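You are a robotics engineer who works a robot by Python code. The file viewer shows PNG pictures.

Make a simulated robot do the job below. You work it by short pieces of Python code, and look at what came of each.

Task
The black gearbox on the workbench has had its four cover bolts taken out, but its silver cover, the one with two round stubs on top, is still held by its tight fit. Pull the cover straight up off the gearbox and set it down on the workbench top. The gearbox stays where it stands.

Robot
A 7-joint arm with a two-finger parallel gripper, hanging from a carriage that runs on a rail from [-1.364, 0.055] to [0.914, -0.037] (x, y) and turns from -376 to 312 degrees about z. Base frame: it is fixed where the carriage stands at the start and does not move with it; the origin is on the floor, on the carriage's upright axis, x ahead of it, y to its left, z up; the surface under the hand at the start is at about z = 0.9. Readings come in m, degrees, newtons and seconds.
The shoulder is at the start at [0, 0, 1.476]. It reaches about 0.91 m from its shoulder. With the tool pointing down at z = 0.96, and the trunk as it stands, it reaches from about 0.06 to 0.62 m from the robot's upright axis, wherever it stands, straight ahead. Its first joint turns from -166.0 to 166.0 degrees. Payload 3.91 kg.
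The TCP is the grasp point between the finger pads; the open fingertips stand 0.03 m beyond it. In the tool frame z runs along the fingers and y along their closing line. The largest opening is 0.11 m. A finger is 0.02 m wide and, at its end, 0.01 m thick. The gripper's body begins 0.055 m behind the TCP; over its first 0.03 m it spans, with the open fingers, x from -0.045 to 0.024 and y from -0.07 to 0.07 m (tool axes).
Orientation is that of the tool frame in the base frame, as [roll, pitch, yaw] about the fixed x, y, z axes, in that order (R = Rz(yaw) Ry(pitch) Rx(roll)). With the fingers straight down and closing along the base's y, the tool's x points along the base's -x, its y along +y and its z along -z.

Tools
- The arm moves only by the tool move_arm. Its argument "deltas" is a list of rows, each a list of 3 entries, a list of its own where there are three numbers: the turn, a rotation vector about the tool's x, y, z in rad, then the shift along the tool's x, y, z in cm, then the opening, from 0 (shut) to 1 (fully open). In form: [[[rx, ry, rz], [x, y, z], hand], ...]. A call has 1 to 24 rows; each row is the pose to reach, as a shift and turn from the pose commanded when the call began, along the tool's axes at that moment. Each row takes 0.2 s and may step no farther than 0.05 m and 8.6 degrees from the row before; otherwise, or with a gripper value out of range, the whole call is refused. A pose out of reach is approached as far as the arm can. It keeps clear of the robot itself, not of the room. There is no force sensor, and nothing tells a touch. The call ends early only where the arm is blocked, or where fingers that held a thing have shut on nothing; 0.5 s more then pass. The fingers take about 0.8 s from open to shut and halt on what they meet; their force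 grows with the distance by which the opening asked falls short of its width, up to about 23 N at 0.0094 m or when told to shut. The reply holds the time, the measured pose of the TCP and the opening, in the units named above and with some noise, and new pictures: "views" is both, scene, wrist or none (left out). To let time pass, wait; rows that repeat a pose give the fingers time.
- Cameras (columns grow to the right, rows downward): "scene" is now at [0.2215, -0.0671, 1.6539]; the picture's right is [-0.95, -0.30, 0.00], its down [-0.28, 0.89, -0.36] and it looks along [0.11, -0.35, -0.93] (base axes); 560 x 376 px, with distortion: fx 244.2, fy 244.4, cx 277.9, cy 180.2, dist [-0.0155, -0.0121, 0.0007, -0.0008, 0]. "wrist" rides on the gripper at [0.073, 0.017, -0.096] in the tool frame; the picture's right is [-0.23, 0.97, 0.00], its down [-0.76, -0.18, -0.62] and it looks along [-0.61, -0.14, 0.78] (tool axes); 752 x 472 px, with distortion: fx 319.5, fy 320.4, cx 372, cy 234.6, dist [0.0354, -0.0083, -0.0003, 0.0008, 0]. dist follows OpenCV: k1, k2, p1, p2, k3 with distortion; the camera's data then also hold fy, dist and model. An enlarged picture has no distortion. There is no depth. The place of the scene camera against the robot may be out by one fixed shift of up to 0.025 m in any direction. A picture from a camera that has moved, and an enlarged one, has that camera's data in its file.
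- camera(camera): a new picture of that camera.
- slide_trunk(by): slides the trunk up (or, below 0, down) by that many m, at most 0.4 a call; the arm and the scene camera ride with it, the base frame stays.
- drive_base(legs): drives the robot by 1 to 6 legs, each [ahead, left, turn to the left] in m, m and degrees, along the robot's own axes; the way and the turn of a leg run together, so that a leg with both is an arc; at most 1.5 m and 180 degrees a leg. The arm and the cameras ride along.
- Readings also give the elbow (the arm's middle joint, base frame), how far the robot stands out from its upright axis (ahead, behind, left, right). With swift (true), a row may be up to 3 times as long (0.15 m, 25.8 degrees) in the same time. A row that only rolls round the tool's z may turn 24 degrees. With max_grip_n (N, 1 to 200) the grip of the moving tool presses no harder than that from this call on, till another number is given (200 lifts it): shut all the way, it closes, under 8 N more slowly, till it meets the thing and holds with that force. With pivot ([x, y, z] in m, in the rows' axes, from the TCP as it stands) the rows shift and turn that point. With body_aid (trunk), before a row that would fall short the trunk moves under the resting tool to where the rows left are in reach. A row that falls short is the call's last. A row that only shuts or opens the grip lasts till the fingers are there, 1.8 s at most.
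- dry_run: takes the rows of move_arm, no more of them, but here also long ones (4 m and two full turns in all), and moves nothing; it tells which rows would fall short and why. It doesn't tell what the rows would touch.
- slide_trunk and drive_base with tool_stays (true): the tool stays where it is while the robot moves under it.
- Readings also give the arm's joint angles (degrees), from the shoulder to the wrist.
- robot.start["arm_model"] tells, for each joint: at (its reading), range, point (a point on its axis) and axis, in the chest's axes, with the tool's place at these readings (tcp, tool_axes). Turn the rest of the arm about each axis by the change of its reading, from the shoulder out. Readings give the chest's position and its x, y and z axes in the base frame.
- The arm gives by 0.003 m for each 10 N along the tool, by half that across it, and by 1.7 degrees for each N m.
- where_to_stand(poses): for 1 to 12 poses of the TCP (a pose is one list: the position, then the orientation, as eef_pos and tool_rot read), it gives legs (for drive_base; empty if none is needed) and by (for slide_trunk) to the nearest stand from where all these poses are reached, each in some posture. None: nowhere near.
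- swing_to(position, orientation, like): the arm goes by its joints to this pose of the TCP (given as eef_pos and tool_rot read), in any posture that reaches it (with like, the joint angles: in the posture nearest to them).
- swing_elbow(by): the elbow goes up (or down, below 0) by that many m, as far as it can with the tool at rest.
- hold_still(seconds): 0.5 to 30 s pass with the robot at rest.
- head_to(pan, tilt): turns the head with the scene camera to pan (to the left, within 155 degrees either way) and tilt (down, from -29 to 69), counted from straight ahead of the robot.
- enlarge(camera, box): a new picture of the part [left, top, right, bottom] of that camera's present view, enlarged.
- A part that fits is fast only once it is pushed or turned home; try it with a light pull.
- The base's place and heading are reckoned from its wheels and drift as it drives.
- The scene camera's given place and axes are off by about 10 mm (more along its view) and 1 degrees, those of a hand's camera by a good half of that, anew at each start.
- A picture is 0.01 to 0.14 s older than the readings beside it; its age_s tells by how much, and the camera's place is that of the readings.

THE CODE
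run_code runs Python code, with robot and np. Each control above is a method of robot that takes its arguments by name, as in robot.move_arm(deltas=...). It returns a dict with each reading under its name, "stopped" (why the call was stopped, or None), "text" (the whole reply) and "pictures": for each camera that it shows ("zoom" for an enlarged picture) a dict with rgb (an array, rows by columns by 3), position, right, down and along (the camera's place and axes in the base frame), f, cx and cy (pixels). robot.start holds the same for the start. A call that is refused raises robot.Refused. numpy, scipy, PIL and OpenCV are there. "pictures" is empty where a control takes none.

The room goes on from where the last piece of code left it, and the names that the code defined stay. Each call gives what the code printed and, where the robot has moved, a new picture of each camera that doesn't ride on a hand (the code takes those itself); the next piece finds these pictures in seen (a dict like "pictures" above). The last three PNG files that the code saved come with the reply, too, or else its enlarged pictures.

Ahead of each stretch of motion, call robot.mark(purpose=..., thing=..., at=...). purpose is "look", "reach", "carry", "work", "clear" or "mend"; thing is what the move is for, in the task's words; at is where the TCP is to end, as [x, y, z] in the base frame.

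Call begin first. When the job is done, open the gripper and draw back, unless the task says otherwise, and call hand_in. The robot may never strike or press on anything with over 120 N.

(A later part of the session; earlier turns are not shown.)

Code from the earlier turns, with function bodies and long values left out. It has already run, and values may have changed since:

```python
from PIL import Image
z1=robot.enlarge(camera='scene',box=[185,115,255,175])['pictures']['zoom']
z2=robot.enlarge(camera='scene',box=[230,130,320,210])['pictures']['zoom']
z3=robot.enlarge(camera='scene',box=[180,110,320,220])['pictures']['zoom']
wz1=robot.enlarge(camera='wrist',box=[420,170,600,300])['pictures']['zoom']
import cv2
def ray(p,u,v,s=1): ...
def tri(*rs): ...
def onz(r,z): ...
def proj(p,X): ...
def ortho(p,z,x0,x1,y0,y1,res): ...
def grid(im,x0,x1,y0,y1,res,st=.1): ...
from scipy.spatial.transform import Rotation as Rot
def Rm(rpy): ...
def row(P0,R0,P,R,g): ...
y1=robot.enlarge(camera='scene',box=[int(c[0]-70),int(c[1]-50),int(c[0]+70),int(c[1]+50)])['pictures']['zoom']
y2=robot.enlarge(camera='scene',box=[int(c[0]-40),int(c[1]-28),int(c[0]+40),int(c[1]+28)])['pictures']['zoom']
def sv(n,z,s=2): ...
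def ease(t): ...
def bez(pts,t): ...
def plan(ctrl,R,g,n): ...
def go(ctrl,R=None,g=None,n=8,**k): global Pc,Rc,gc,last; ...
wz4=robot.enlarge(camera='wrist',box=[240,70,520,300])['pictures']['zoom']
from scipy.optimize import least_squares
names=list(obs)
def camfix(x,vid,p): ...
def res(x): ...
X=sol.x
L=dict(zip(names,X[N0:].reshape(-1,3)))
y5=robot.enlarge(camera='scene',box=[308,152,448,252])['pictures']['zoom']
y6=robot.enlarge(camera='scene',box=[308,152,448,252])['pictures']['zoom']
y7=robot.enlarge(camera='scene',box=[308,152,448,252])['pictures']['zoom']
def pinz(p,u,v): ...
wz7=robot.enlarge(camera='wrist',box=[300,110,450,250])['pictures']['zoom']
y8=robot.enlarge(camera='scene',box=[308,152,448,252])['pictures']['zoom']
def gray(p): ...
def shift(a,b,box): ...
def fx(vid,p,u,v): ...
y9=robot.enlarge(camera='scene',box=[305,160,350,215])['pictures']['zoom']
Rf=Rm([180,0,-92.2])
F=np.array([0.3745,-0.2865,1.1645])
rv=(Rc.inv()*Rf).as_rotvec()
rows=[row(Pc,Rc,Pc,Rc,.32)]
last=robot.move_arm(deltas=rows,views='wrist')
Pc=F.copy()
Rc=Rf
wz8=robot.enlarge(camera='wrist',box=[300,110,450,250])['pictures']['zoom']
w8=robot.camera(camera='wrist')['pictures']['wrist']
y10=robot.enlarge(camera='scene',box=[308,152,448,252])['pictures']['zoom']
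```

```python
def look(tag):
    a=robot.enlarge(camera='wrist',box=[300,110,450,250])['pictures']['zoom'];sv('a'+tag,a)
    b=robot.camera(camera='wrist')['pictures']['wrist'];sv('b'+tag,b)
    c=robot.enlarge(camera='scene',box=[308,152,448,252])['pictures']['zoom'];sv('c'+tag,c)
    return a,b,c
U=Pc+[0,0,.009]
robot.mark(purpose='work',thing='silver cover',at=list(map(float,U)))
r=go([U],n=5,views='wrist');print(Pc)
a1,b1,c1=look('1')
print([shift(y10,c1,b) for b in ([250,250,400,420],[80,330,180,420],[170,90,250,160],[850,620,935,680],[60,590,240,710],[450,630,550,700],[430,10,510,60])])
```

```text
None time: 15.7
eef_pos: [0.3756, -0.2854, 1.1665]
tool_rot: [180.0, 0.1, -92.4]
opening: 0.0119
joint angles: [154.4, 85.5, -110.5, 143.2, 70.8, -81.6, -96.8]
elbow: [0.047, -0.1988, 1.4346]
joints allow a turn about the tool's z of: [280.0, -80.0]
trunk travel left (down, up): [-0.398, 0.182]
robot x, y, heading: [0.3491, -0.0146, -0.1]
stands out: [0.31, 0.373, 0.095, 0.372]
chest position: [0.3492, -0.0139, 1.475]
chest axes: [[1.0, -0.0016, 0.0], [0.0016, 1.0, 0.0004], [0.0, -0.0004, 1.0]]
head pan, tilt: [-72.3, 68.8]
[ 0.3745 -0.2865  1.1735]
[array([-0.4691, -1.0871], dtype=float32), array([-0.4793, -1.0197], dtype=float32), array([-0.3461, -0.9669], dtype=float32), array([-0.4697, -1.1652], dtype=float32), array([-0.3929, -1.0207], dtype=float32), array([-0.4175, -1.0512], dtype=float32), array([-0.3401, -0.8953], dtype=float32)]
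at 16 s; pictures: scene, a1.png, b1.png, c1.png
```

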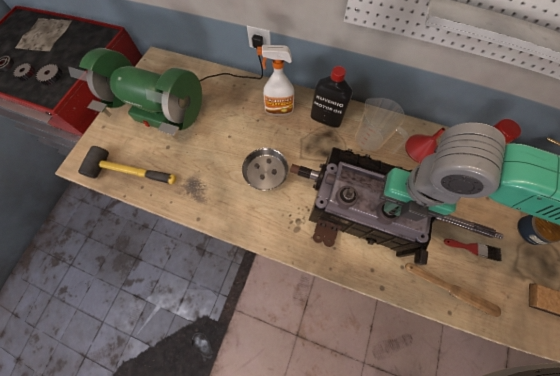

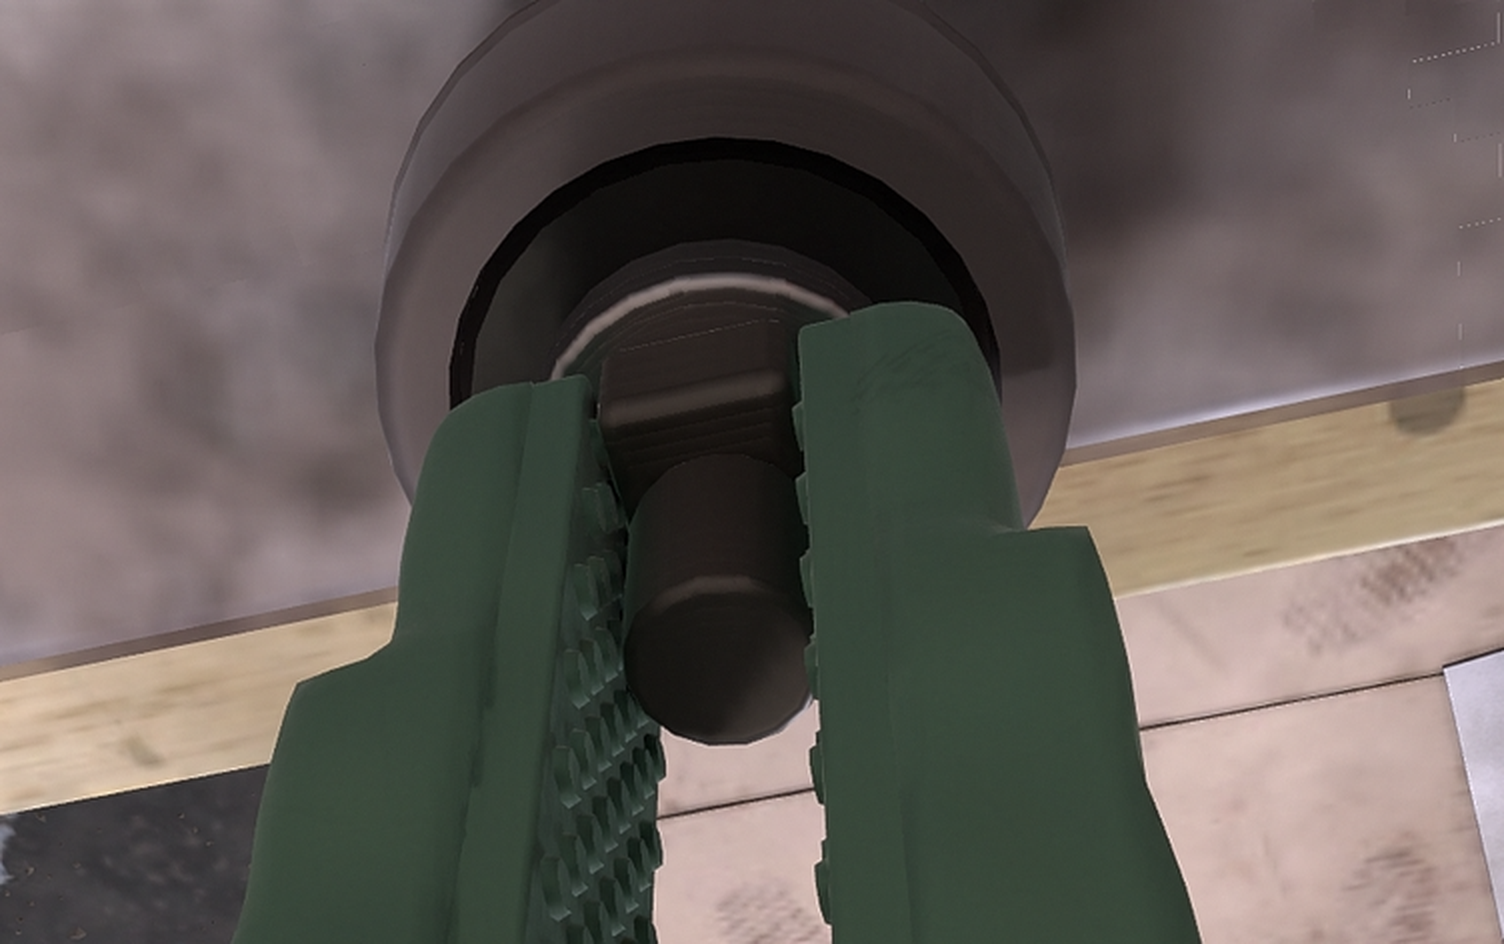

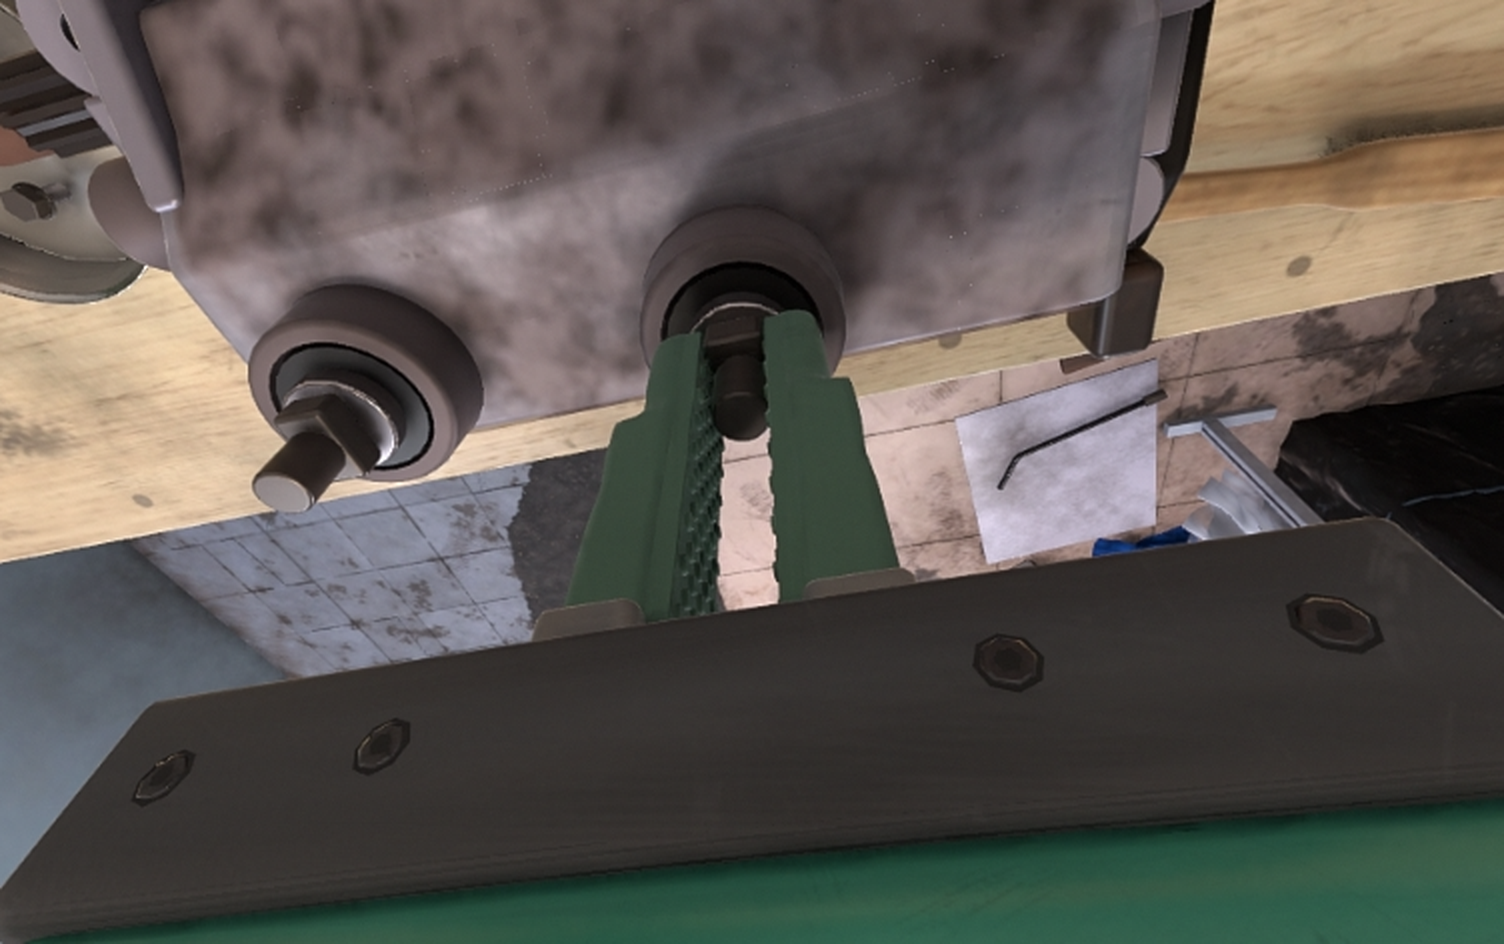

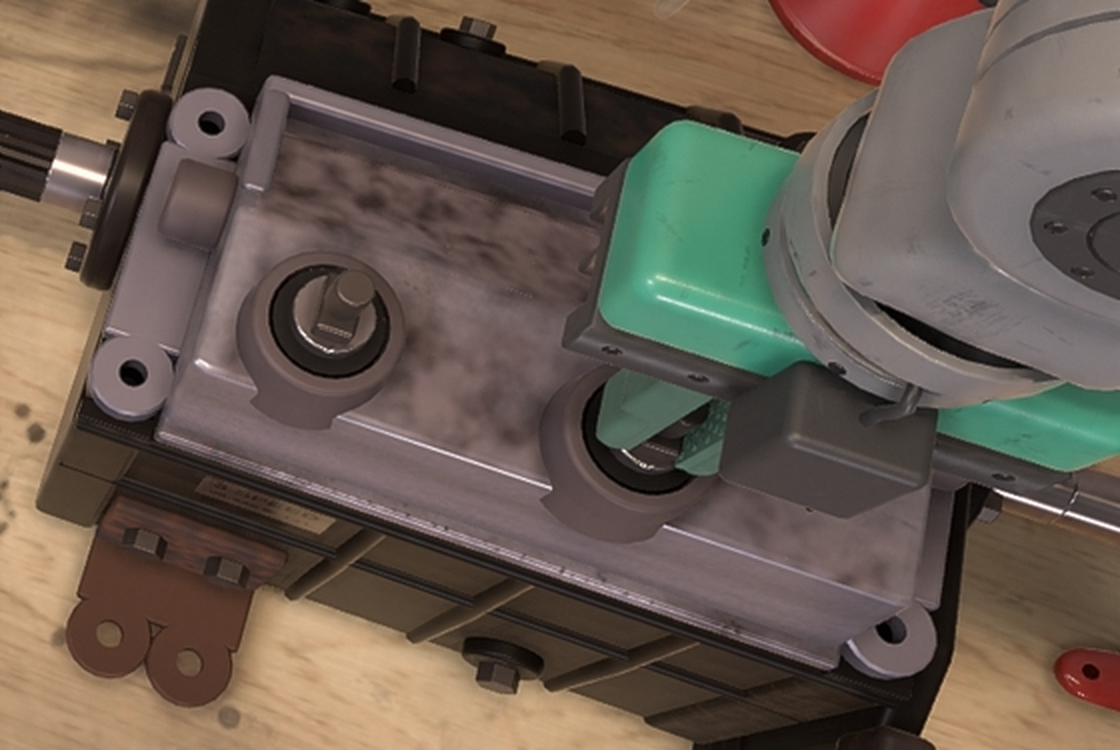

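```python
q=robot.enlarge(camera='wrist',box=[300,110,450,250]);a2=q['pictures']['zoom'];print(q['text'],q.keys())
print(a1['position'],a2['position'],wz8['position'])
print(shift(a1,a2,[480,90,960,280]),shift(wz8,a1,[480,90,960,280]))
sv('a2',a2,1)
```

```text
3.40 times; it has an f, cx and cy of its own dict_keys(['stopped', 'text', '3.40 times; it has an f, cx and cy of its own', 'pictures'])
[ 0.3537 -0.3575  1.2632] [ 0.3537 -0.3575  1.2632] [ 0.3546 -0.3586  1.261 ]
[-0.0015  0.0206] [-0.3337 -6.8056]
at 16 s; pictures: a2.png
```

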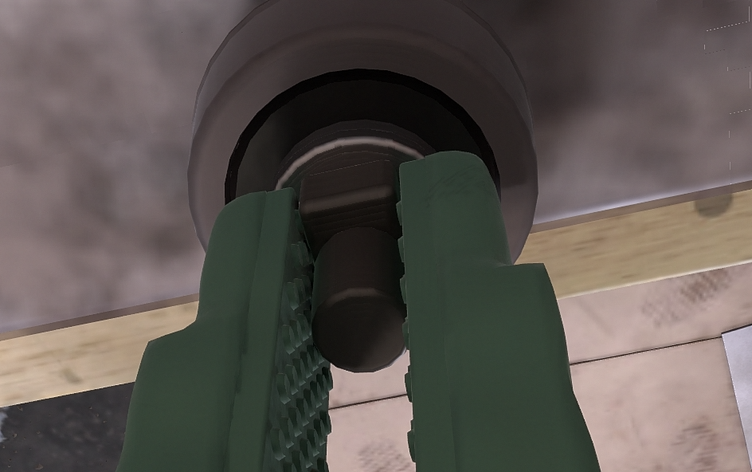

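```python
U=Pc+[0,0,.004]
robot.mark(purpose='work',thing='silver cover',at=list(map(float,U)))
r=go([U],n=1,views='wrist');print(Pc)
a2,b2,c2=look('2');print(a2['position'])
print([shift(y10,c2,b) for b in ([250,250,400,420],[80,330,180,420],[170,90,250,160],[850,620,935,680],[60,590,240,710],[450,630,550,700],[430,10,510,60])])
```

```text
None time: 16.2
eef_pos: [0.3758, -0.2856, 1.1734]
tool_rot: [180.0, 0.1, -92.3]
opening: 0.0113
joint angles: [154.5, 86.0, -109.3, 143.7, 72.0, -82.0, -96.7]
elbow: [0.0478, -0.1963, 1.4378]
joints allow a turn about the tool's z of: [280.0, -80.0]
trunk travel left (down, up): [-0.398, 0.182]
robot x, y, heading: [0.3491, -0.0146, -0.1]
stands out: [0.31, 0.373, 0.095, 0.371]
chest position: [0.3492, -0.014, 1.4755]
chest axes: [[1.0, -0.0016, 0.0001], [0.0016, 1.0, 0.0002], [-0.0001, -0.0002, 1.0]]
head pan, tilt: [-72.3, 68.8]
[ 0.3745 -0.2865  1.1775]
[ 0.3549 -0.3563  1.2693]
[array([-0.7534, -0.471 ], dtype=float32), array([-0.7111, -0.428 ], dtype=float32), array([-0.6598, -0.3633], dtype=float32), array([-1.0366, -0.6167], dtype=float32), array([-0.5753, -0.5221], dtype=float32), array([-0.7452, -0.5779], dtype=float32), array([-0.7246, -0.2242], dtype=float32)]
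at 16 s; pictures: scene, a2.png, b2.png, c2.png
```

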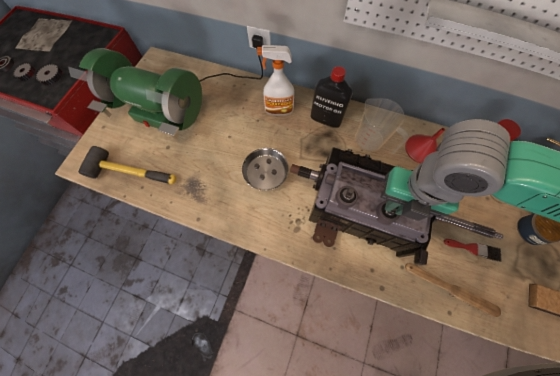

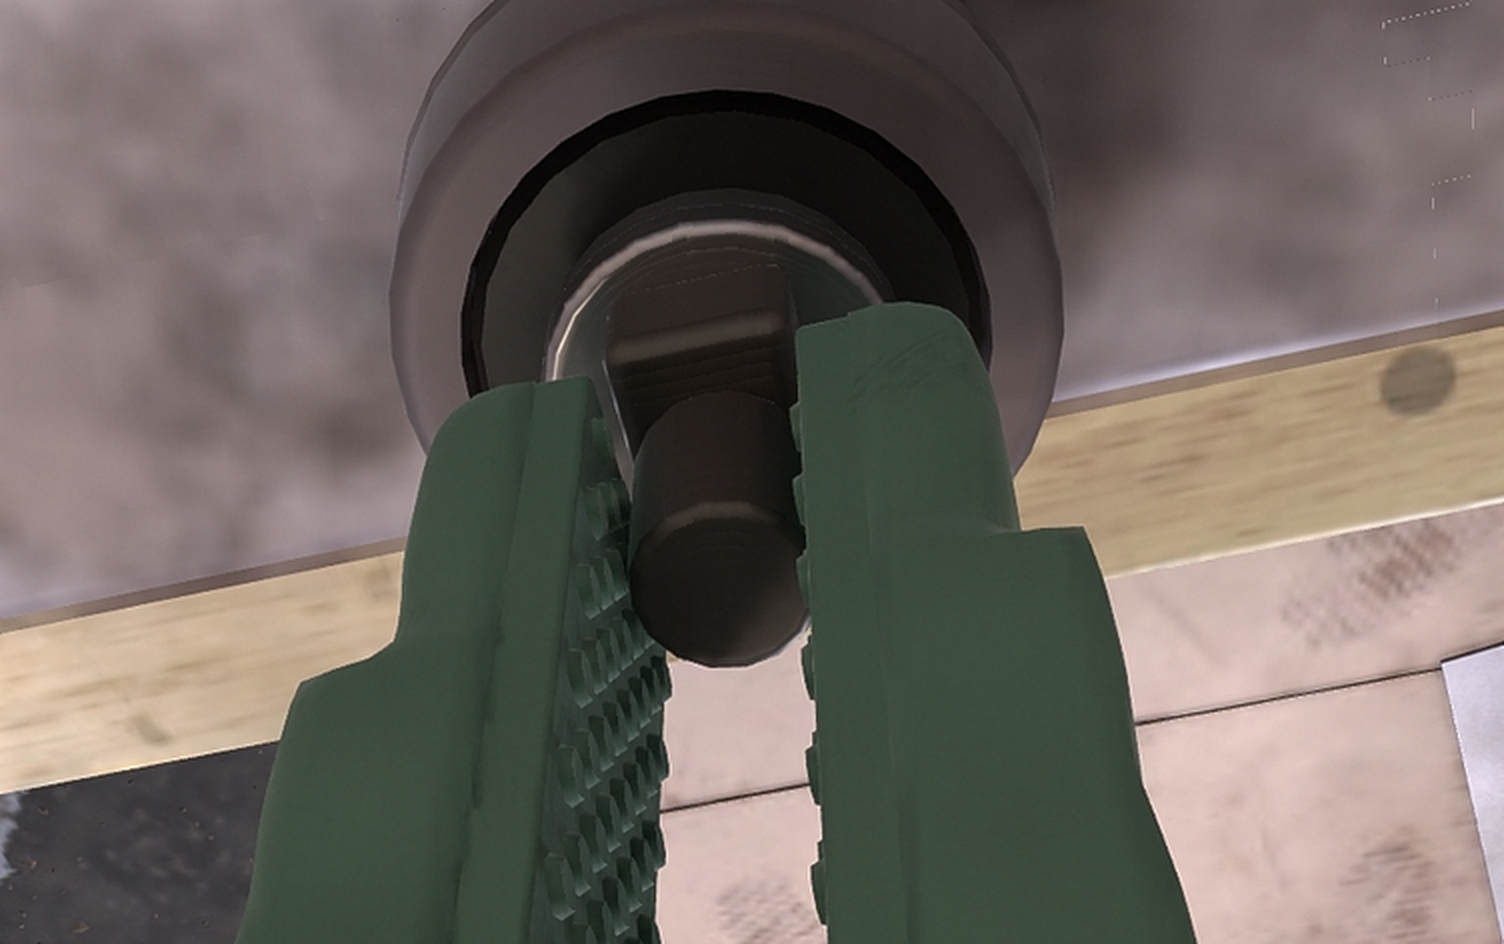

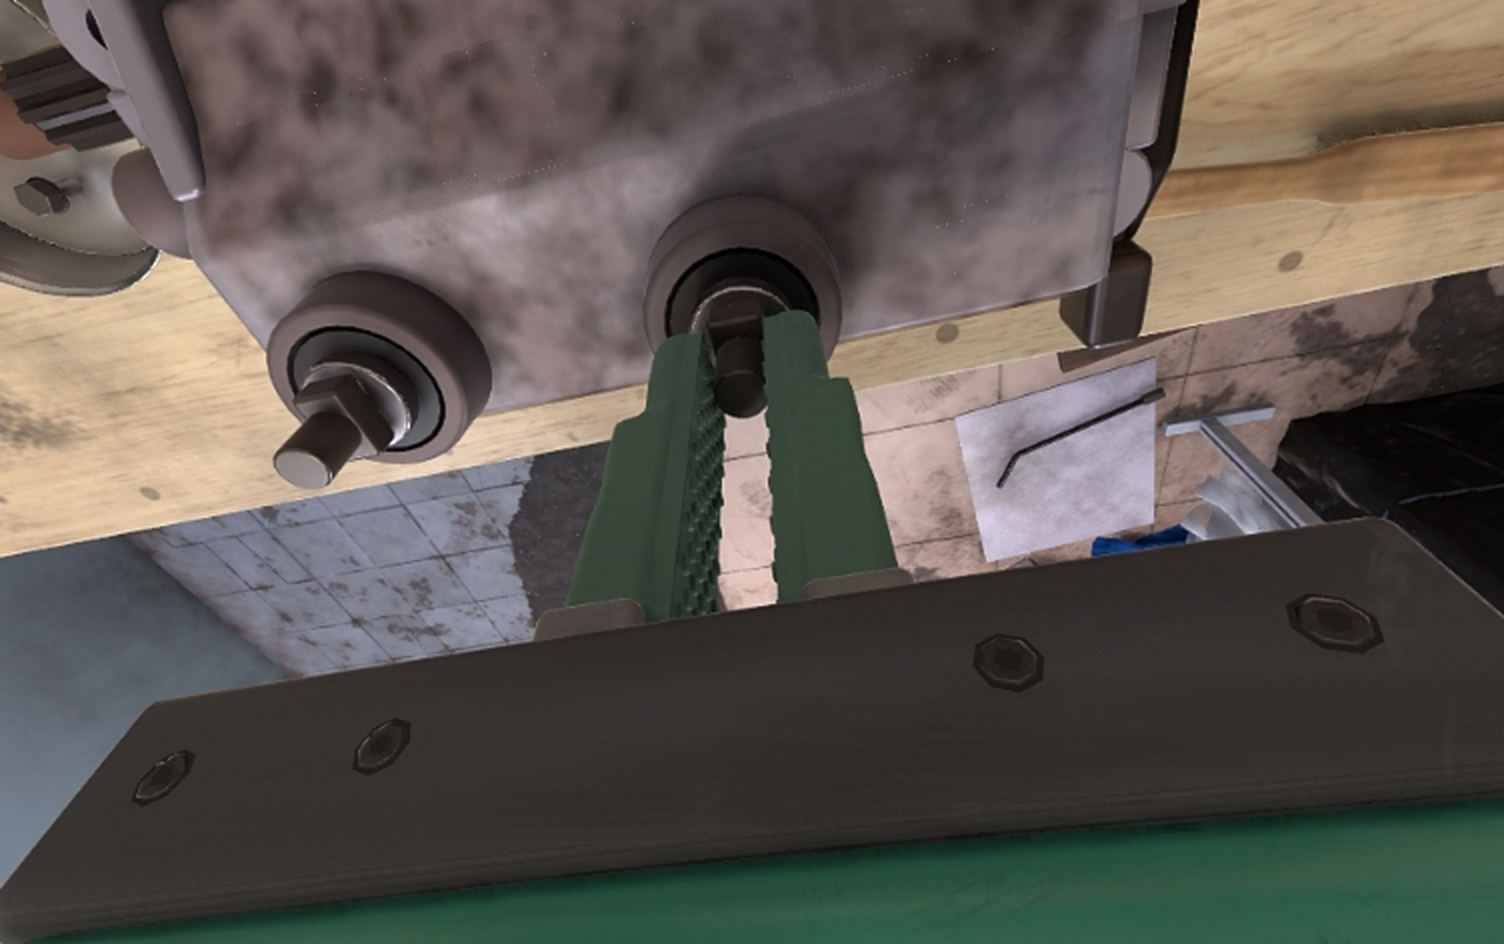

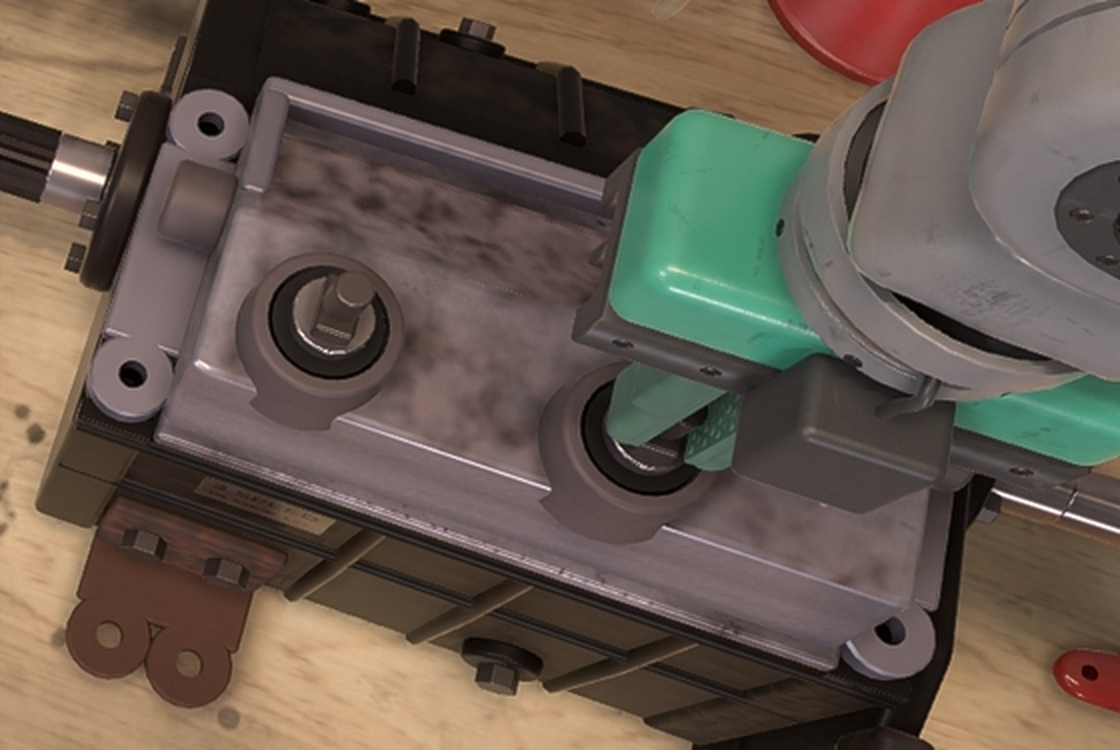

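```python
U=Pc+[0,0,.003]
robot.mark(purpose='work',thing='silver cover',at=list(map(float,U)))
offs=[(.002,.001),(.004,.002),(.0045,.0025),(.002,.003),(-.002,.003),(-.0045,.003),(-.0045,.003),(-.002,.003),(0,.003)]
rows=[row(Pc,Rc,Pc+[a,0,b],Rc,0) for a,b in offs]
last=robot.move_arm(deltas=rows,views='wrist');Pc=U
print(last['stopped'],last['text'],Pc)
a3,b3,c3=look('3');print(a3['position'])
print([shift(y10,c3,b) for b in ([250,250,400,420],[80,330,180,420],[170,90,250,160],[850,620,935,680],[60,590,240,710],[450,630,550,700],[430,10,510,60])])
```

```text
None time: 18.3
eef_pos: [0.3751, -0.2853, 1.1777]
tool_rot: [-179.8, 0.1, -92.3]
opening: 0.0113
joint angles: [154.7, 86.3, -108.8, 143.9, 72.6, -82.0, -96.9]
elbow: [0.0446, -0.1959, 1.4394]
joints allow a turn about the tool's z of: [280.0, -80.0]
trunk travel left (down, up): [-0.398, 0.182]
robot x, y, heading: [0.349, -0.0145, -0.1]
stands out: [0.31, 0.373, 0.095, 0.372]
chest position: [0.3492, -0.014, 1.4752]
chest axes: [[1.0, -0.0018, 0.0003], [0.0018, 1.0, 0.0002], [-0.0003, -0.0002, 1.0]]
head pan, tilt: [-72.3, 68.8] [ 0.3745 -0.2865  1.1805]
[ 0.3541 -0.3568  1.2714]
[array([-0.2875, -0.5409], dtype=float32), array([-0.2756, -0.533 ], dtype=float32), array([-0.2624, -0.4659], dtype=float32), array([-0.362 , -0.7134], dtype=float32), array([-0.1031, -0.5786], dtype=float32), array([-0.1515, -0.5887], dtype=float32), array([-0.3369, -0.3194], dtype=float32)]
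at 18 s; pictures: scene, a3.png, b3.png, c3.png
```

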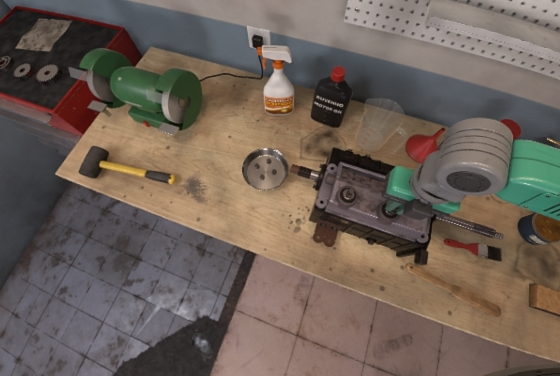

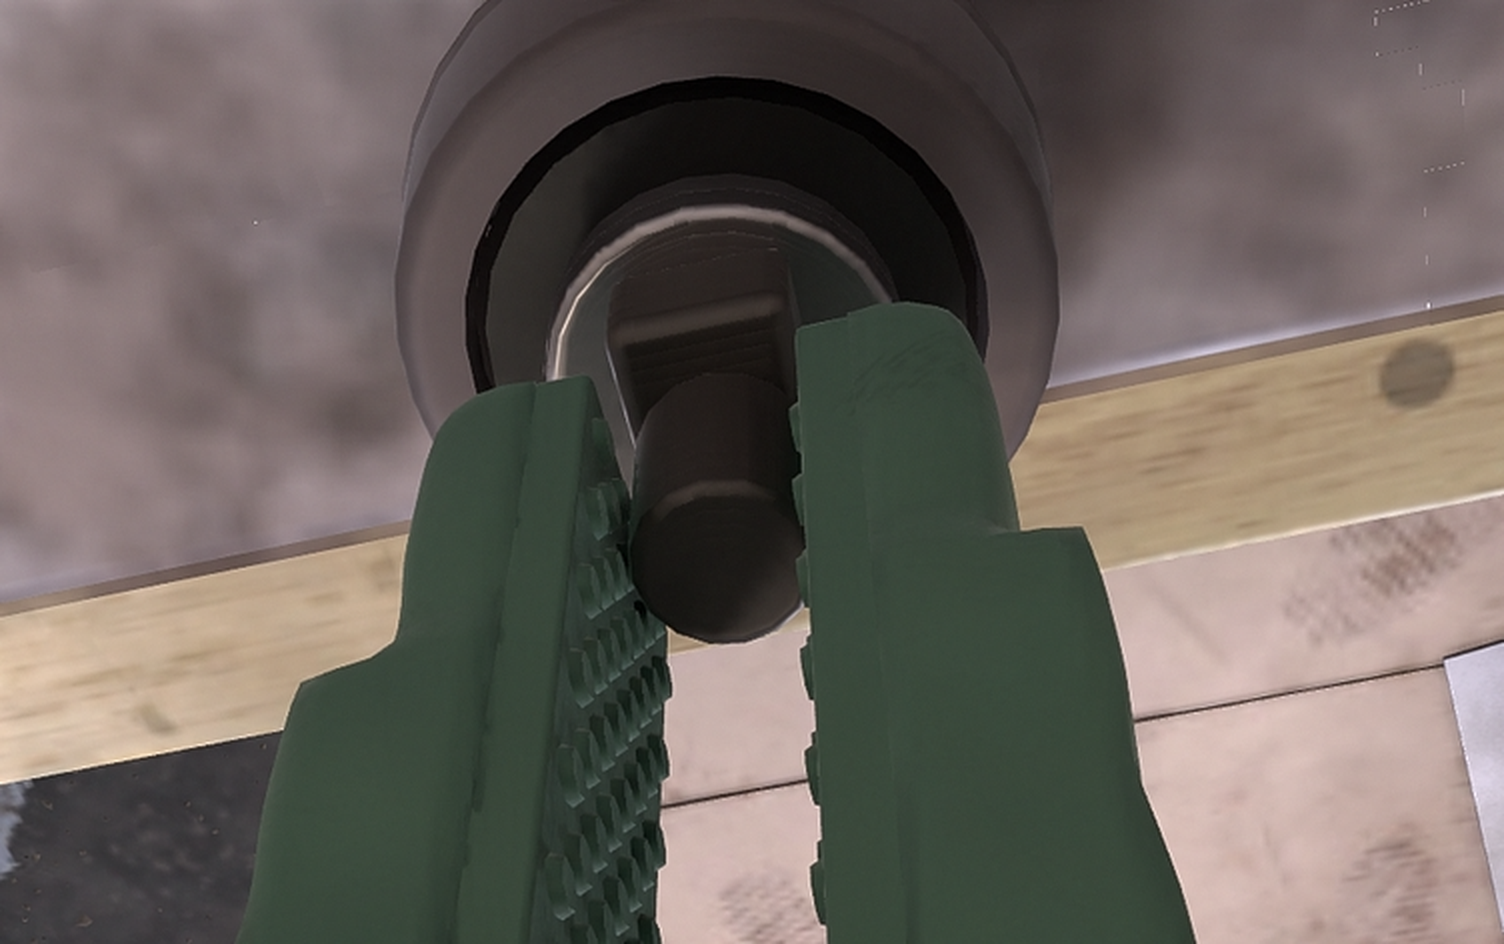

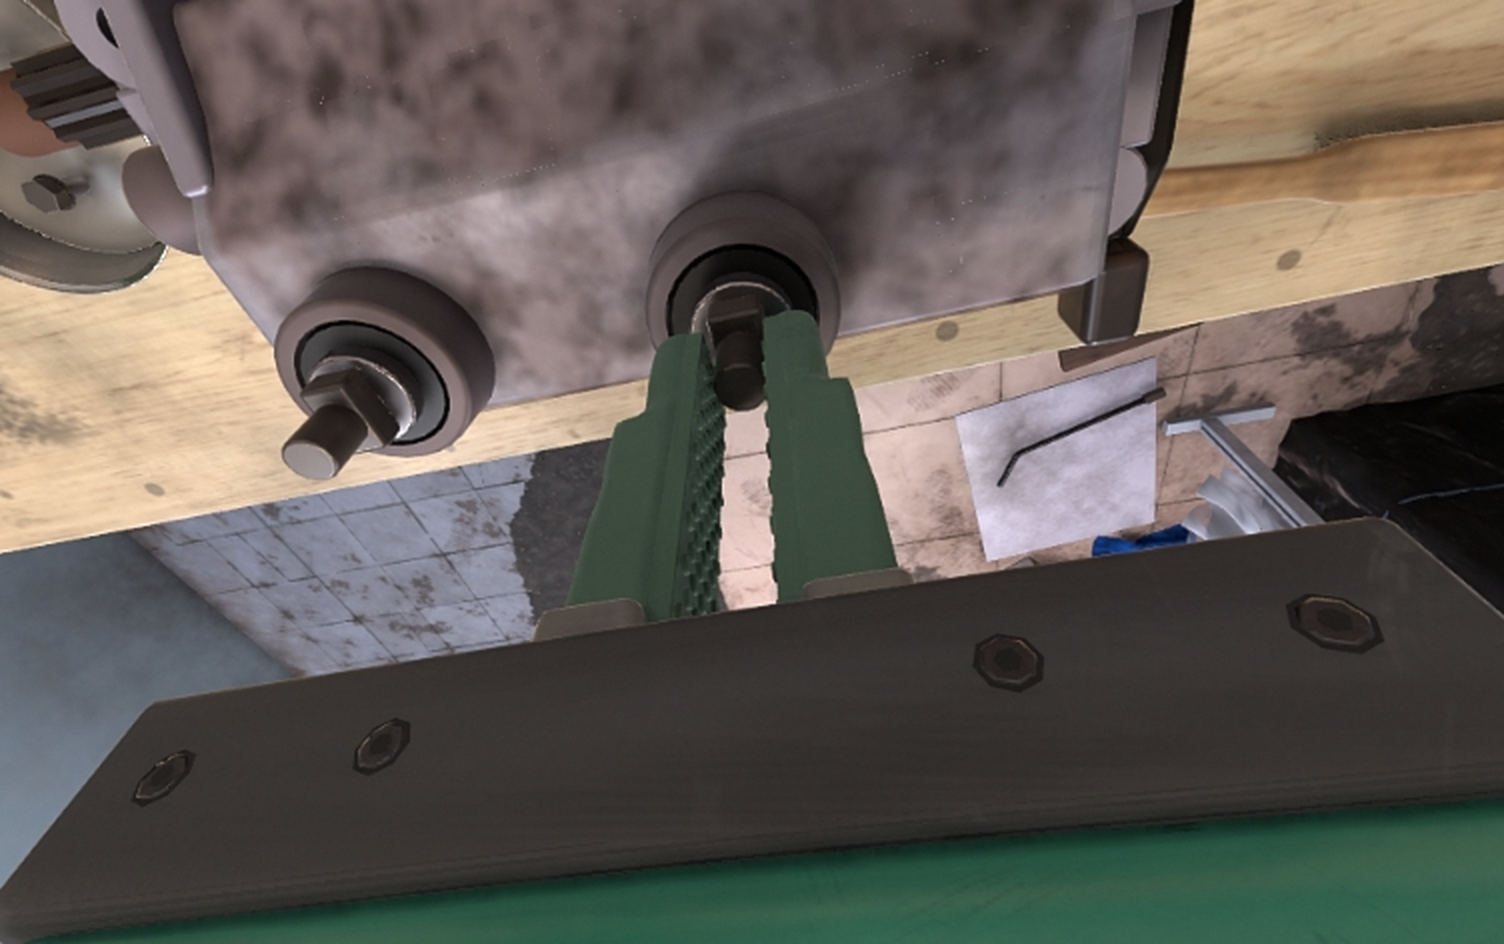

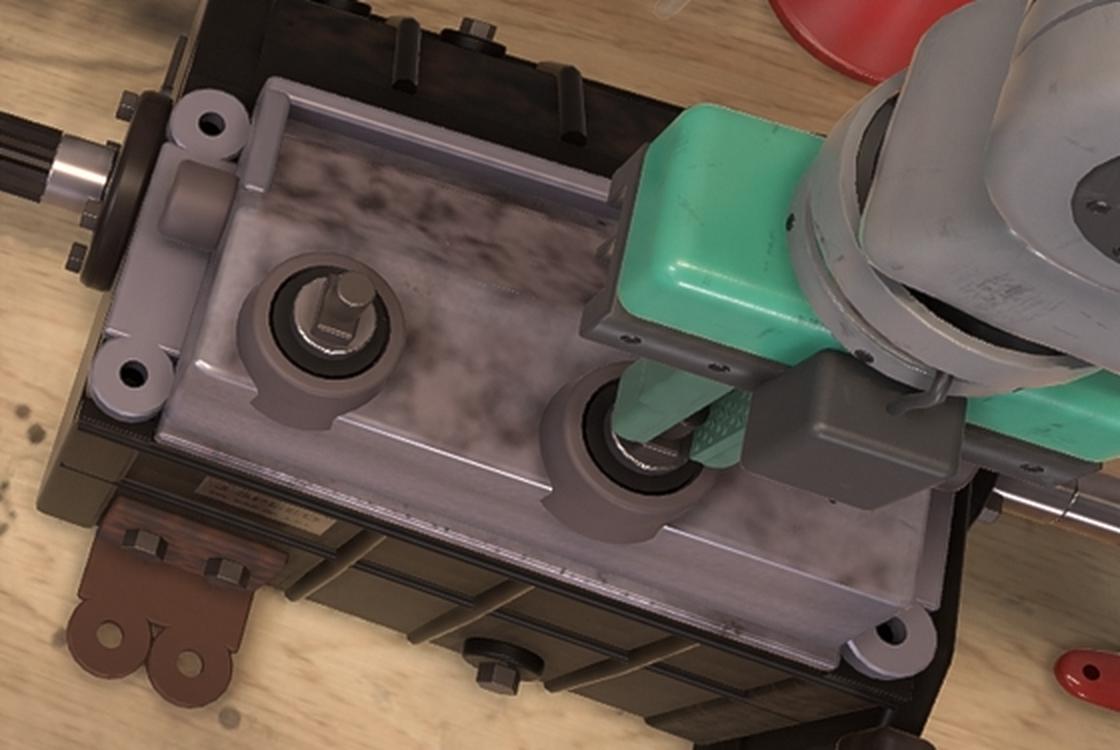

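```python
r=robot.hold_still(seconds=1.5);print(r['text'])
a4=robot.enlarge(camera='wrist',box=[300,110,450,250])['pictures']['zoom']
print(shift(a3,a4,[480,40,960,240]),shift(a2,a3,[480,40,960,240]))
ang=np.arctan2(-0.0093,0.2481);ex=np.array([np.cos(ang),np.sin(ang),0]);ey=np.array([-np.sin(ang),np.cos(ang),0]);ez=np.array([0,0,1.])
C=np.mean([L[n] for n in names if n[:3]=='ear'],0);C[2]=0;print(C)
def cv(a,b,z): return C+a*ex+b*ey+z*ez
def loc(p): return np.array([(p-C)@ex,(p-C)@ey,p[2]])
print(loc(L['pin_M']),loc(L['pin_L']))
def overlay(vid,p,curves,center,half=130,s=5):
    q=camfix(X,vid,p)
    im=np.array(Image.fromarray(p['rgb']).resize((p['rgb'].shape[1]*s,p['rgb'].shape[0]*s),Image.LANCZOS))
    im=(255*(im/255.)**.7).astype('u1')
    for cu in curves:
        for P_ in cu: cv2.circle(im,tuple(map(int,(proj(q,P_)+.5)*s-.5)),2,(0,255,0),-1)
    c=((proj(q,center)+.5)*s).astype(int);h=int(half*q['f']*s/((center-q['position'])@q['along'])/1000)
    return Image.fromarray(im).crop((c[0]-h,c[1]-h,c[0]+h,c[1]+h)).resize((500,500),Image.LANCZOS)
def lug(a0,b,zc,rr):
    cs=[[cv(sg*a,b+rr*np.cos(t),zc+rr*np.sin(t)) for t in np.linspace(0,2*np.pi,48)] for sg in(-1,1) for a in (a0,)]
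    ims=[overlay('s0',z2,cs,cv(-a0,b,zc),40),overlay('s1',y1,cs,cv(-a0,b,zc),40),overlay('w0',wz1,cs,cv(-a0,b,zc),40),overlay('s0',z1,cs,cv(a0,b,zc),40),overlay('s1',y9,cs,cv(a0,b,zc),40),overlay('w2',b3,cs,cv(a0,b,zc),40)]
    o=Image.new('RGB',(1500,1000))
    for i,m in enumerate(ims):o.paste(m,(500*(i%3),500*(i//3)))
    o.save('lug.png')
lug(.13,-.007,1.083,.014)
```

```text
time: 19.8
eef_pos: [0.3751, -0.2853, 1.1777]
tool_rot: [-179.8, 0.2, -92.3]
opening: 0.0113
joint angles: [154.7, 86.3, -108.8, 143.9, 72.7, -82.0, -96.9]
elbow: [0.0446, -0.1959, 1.4394]
trunk travel left (down, up): [-0.398, 0.182]
robot x, y, heading: [0.3491, -0.0146, -0.1]
stands out: [0.31, 0.373, 0.095, 0.372]
chest position: [0.3494, -0.014, 1.4752]
chest axes: [[1.0, -0.0016, 0.0003], [0.0016, 1.0, 0.0002], [-0.0003, -0.0002, 1.0]]
head pan, tilt: [-72.3, 68.8]
[-0.0426 -0.017 ] [ 0.9982 -7.1918]
[ 0.3937 -0.3229  0.    ]
[-0.0201  0.0358  1.1571] [0.0758 0.0329 1.1571]
at 20 s; pictures: scene, lug.png
```

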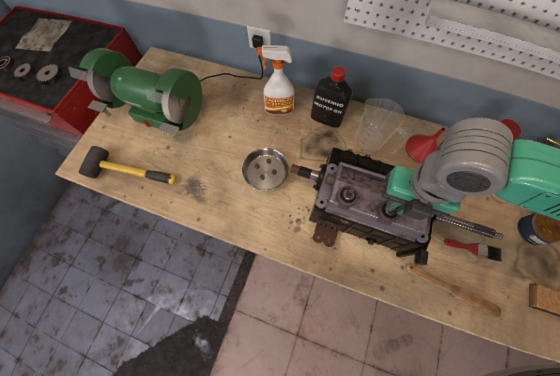

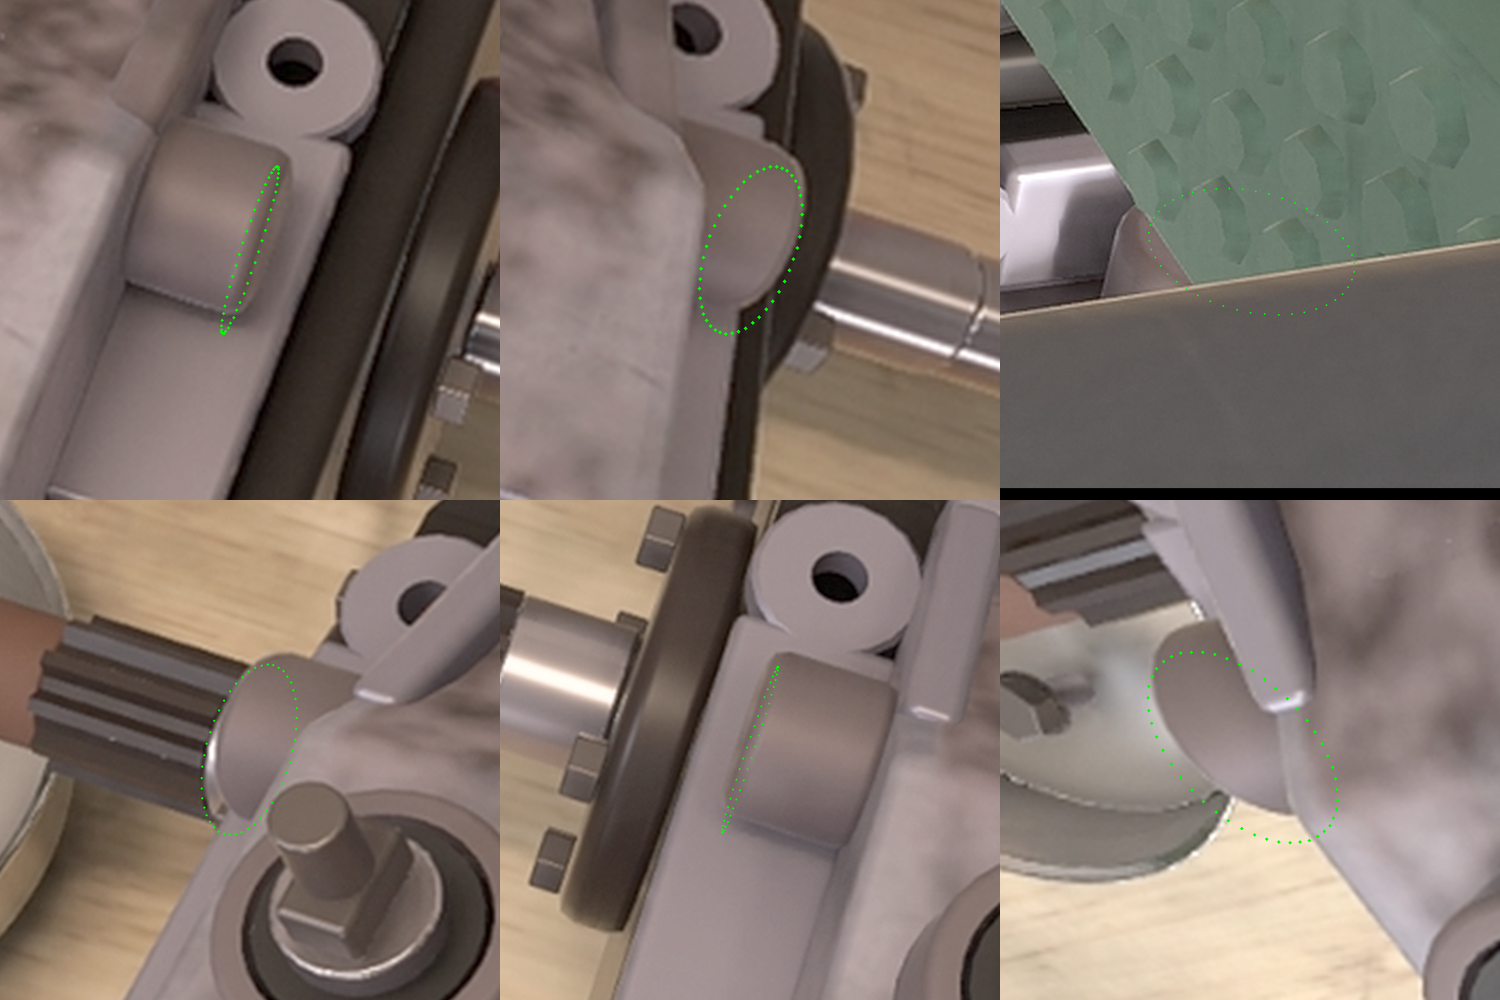

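```python
print('block',tri(fx('s0',z3,788,668),fx('w2',w8,1135,310)))
print('flange top corner farR',[ (loc(t[0]),t[1]) for t in [tri(fx('s0',z2,783,302),fx('w0',wz1,1042,648))]])
print('flange top corner nearR',[ (loc(t[0]),t[1]) for t in [tri(fx('s0',z2,700,528),fx('w2',w8,1170,155))]])
print('plate corner',[ (loc(t[0]),t[1]) for t in [tri(fx('s0',z2,866,150),fx('w0',wz1,640,600))]])
# silhouettes of the lugs: rays tangent to the cylinder
sil=[('s0',z2,705,287),('s0',z2,685,390),('w0',wz1,1127,735),('s1',y9,625,193),('s1',y9,580,337),('w2',b3,140,147),('w2',w8,115,160),('s0',z1,395,234)]
def f(p):
    o=[]
    for vid,pp,u,v in sil:
        oo,d=fx(vid,pp,u,v);n=np.cross(d,ex);n/=np.linalg.norm(n)
        o.append(abs((cv(0,p[0],p[1])-oo)@n)-p[2])
    return np.array(o)
s=least_squares(f,[-.009,1.085,.014]);print(s.x,s.fun)
lug(.129,*s.x)
th=np.radians(45)
zt=-np.sin(th)*ey-np.cos(th)*ez;xt=-ex;Rl=Rot.from_matrix(np.stack([xt,np.cross(zt,xt),zt],1))
lugc=cv(-.124,s.x[0],s.x[1]);T=lugc-zt*.026
print(T,Rl.as_euler('xyz',degrees=True))
print(robot.dry_run(deltas=[row(Pc,Rc,Pc+[0,0,.025],Rc,.4),row(Pc,Rc,T-zt*.05,Rl,.4),row(Pc,Rc,T,Rl,.4),row(Pc,Rc,T+[0,0,.02],Rl,.4)])['text'])
```

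```text
block (array([ 0.256 , -0.2262,  1.0549]), [0.0015, 0.0015])
flange top corner farR [(array([-0.1374, -0.0368,  1.0668]), [0.0001, 0.0001])]
flange top corner nearR [(array([-0.1376,  0.0373,  1.0696]), [0.0005, 0.0005])]
plate corner [(array([-0.1439, -0.1012,  1.0492]), [0.0012, 0.0012])]
[-0.0108  1.0819  0.0141] [ 0.0002  0.0003  0.0004 -0.0001 -0.0004 -0.0006 -0.0002  0.0003]
[ 0.2701 -0.3107  1.1003] [-135.        0.      177.8533]
would fall short: row 2, 3, 4 (row 2: joint 4 at its end (1 is at the shoulder); short by 0.114 m and 90.0 degrees; the last pose is in reach with the trunk moved by 0.05 m; with body_aid the robot looks for a place from which the rows are in reach)
at 20 s; pictures: scene, lug.png
```

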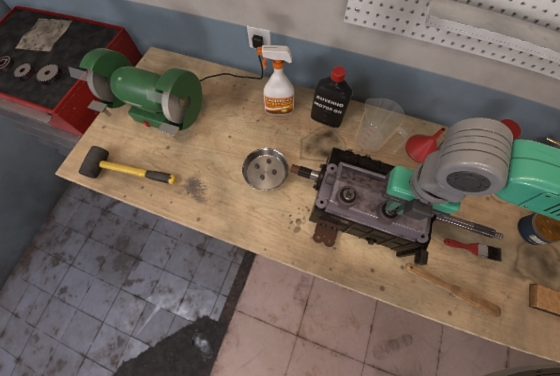

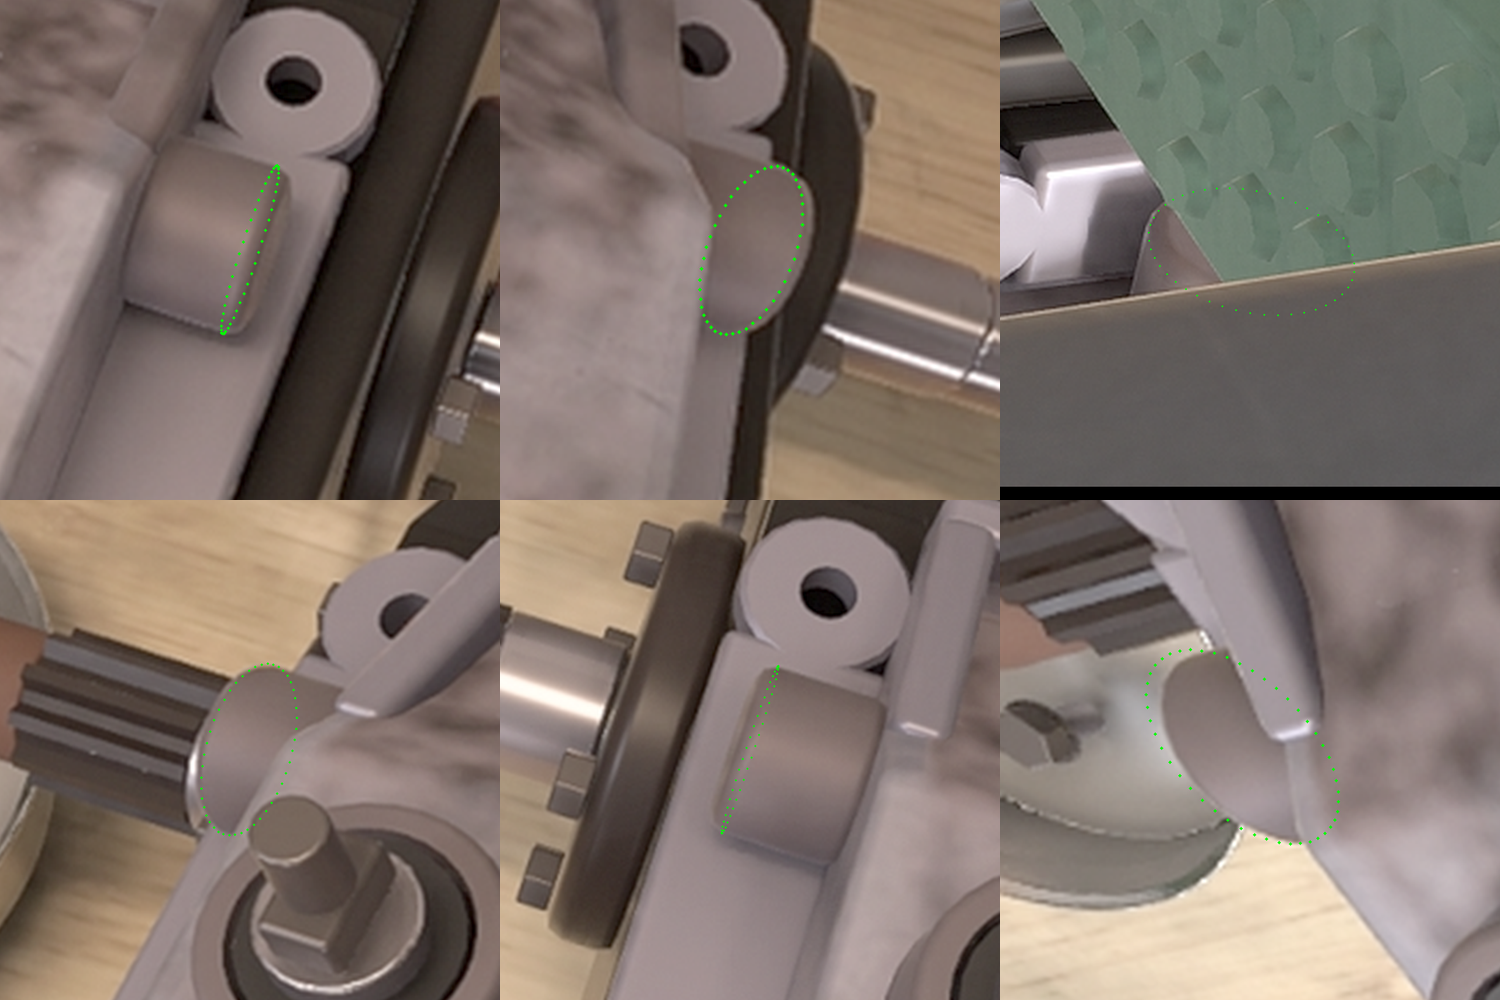

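```python
lb,lz,lr=s.x
th=np.radians(32)
zt=-np.sin(th)*ey-np.cos(th)*ez;xt=-ex;yt=np.cross(zt,xt);Rl=Rot.from_matrix(np.stack([xt,yt,zt],1))
lugc=cv(-.1255,lb,lz)
Tc=lugc+yt*lr-yt*.055-zt*.027   # pad just touching the lug 3 mm from its tip
Tpre=Tc+ey*.004-zt*.03-ex*.003
robot.mark(purpose='mend',thing='silver cover',at=list(map(float,Tpre)))
last=robot.move_arm(deltas=[row(Pc,Rc,Pc,Rc,.3)]);gc=.3;print(last['eef_pos'],last['tool_rot'],last['opening'])
last=robot.slide_trunk(by=.06);print(last['text'])
Pc=Pc+[0,0,.06]
ctrl=[[0.27,-0.31,1.23],Tpre]
d=robot.dry_run(deltas=plan(ctrl,Rl,1,18));print(d['text'],Tpre)
if d['text'].startswith('every') and np.linalg.norm(Pc-last['eef_pos'])<.003:
    r=go(ctrl,Rl,1,18,views='wrist')
    b5=robot.camera(camera='wrist')['pictures']['wrist'];sv('b5',b5)
    a5=robot.enlarge(camera='wrist',box=[380,40,580,220])['pictures']['zoom'];sv('a5',a5)
    c5=robot.enlarge(camera='scene',box=[308,160,448,260])['pictures']['zoom'];sv('c5',c5)
```

```text
[0.3743, -0.2855, 1.1795] [-179.8, 0.1, -92.3] 0.0334
time: 21.7
eef_pos: [0.3747, -0.2859, 1.2384]
tool_rot: [-179.8, 0.1, -92.3]
opening: 0.0334
joint angles: [154.9, 86.1, -108.0, 144.1, 73.2, -82.6, -97.0]
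elbow: [0.0432, -0.1958, 1.4981]
trunk travel left (down, up): [-0.458, 0.122]
robot x, y, heading: [0.3491, -0.0146, -0.1]
stands out: [0.31, 0.374, 0.094, 0.372]
chest position: [0.3498, -0.0149, 1.5329]
chest axes: [[1.0, -0.0016, 0.0], [0.0016, 1.0, 0.0], [0.0, 0.0, 1.0]]
head pan, tilt: [-72.3, 68.8]
every row is in reach [ 0.2649 -0.3293  1.1519]
None time: 25.5
eef_pos: [0.2664, -0.327, 1.1495]
tool_rot: [-147.9, 0.2, 177.9]
opening: 0.1103
joint angles: [164.0, 95.6, -142.2, 140.8, 8.8, -55.7, 12.8]
elbow: [0.0145, -0.1323, 1.5392]
joints allow a turn about the tool's z of: [160.0, -190.0]
trunk travel left (down, up): [-0.458, 0.122]
robot x, y, heading: [0.3491, -0.0146, -0.1]
stands out: [0.31, 0.416, 0.094, 0.385]
chest position: [0.3502, -0.0149, 1.5351]
chest axes: [[1.0, -0.0016, 0.0], [0.0016, 1.0, 0.0], [0.0, 0.0, 1.0]]
head pan, tilt: [-72.3, 68.8]
at 26 s; pictures: scene, b5.png, a5.png, c5.png
```

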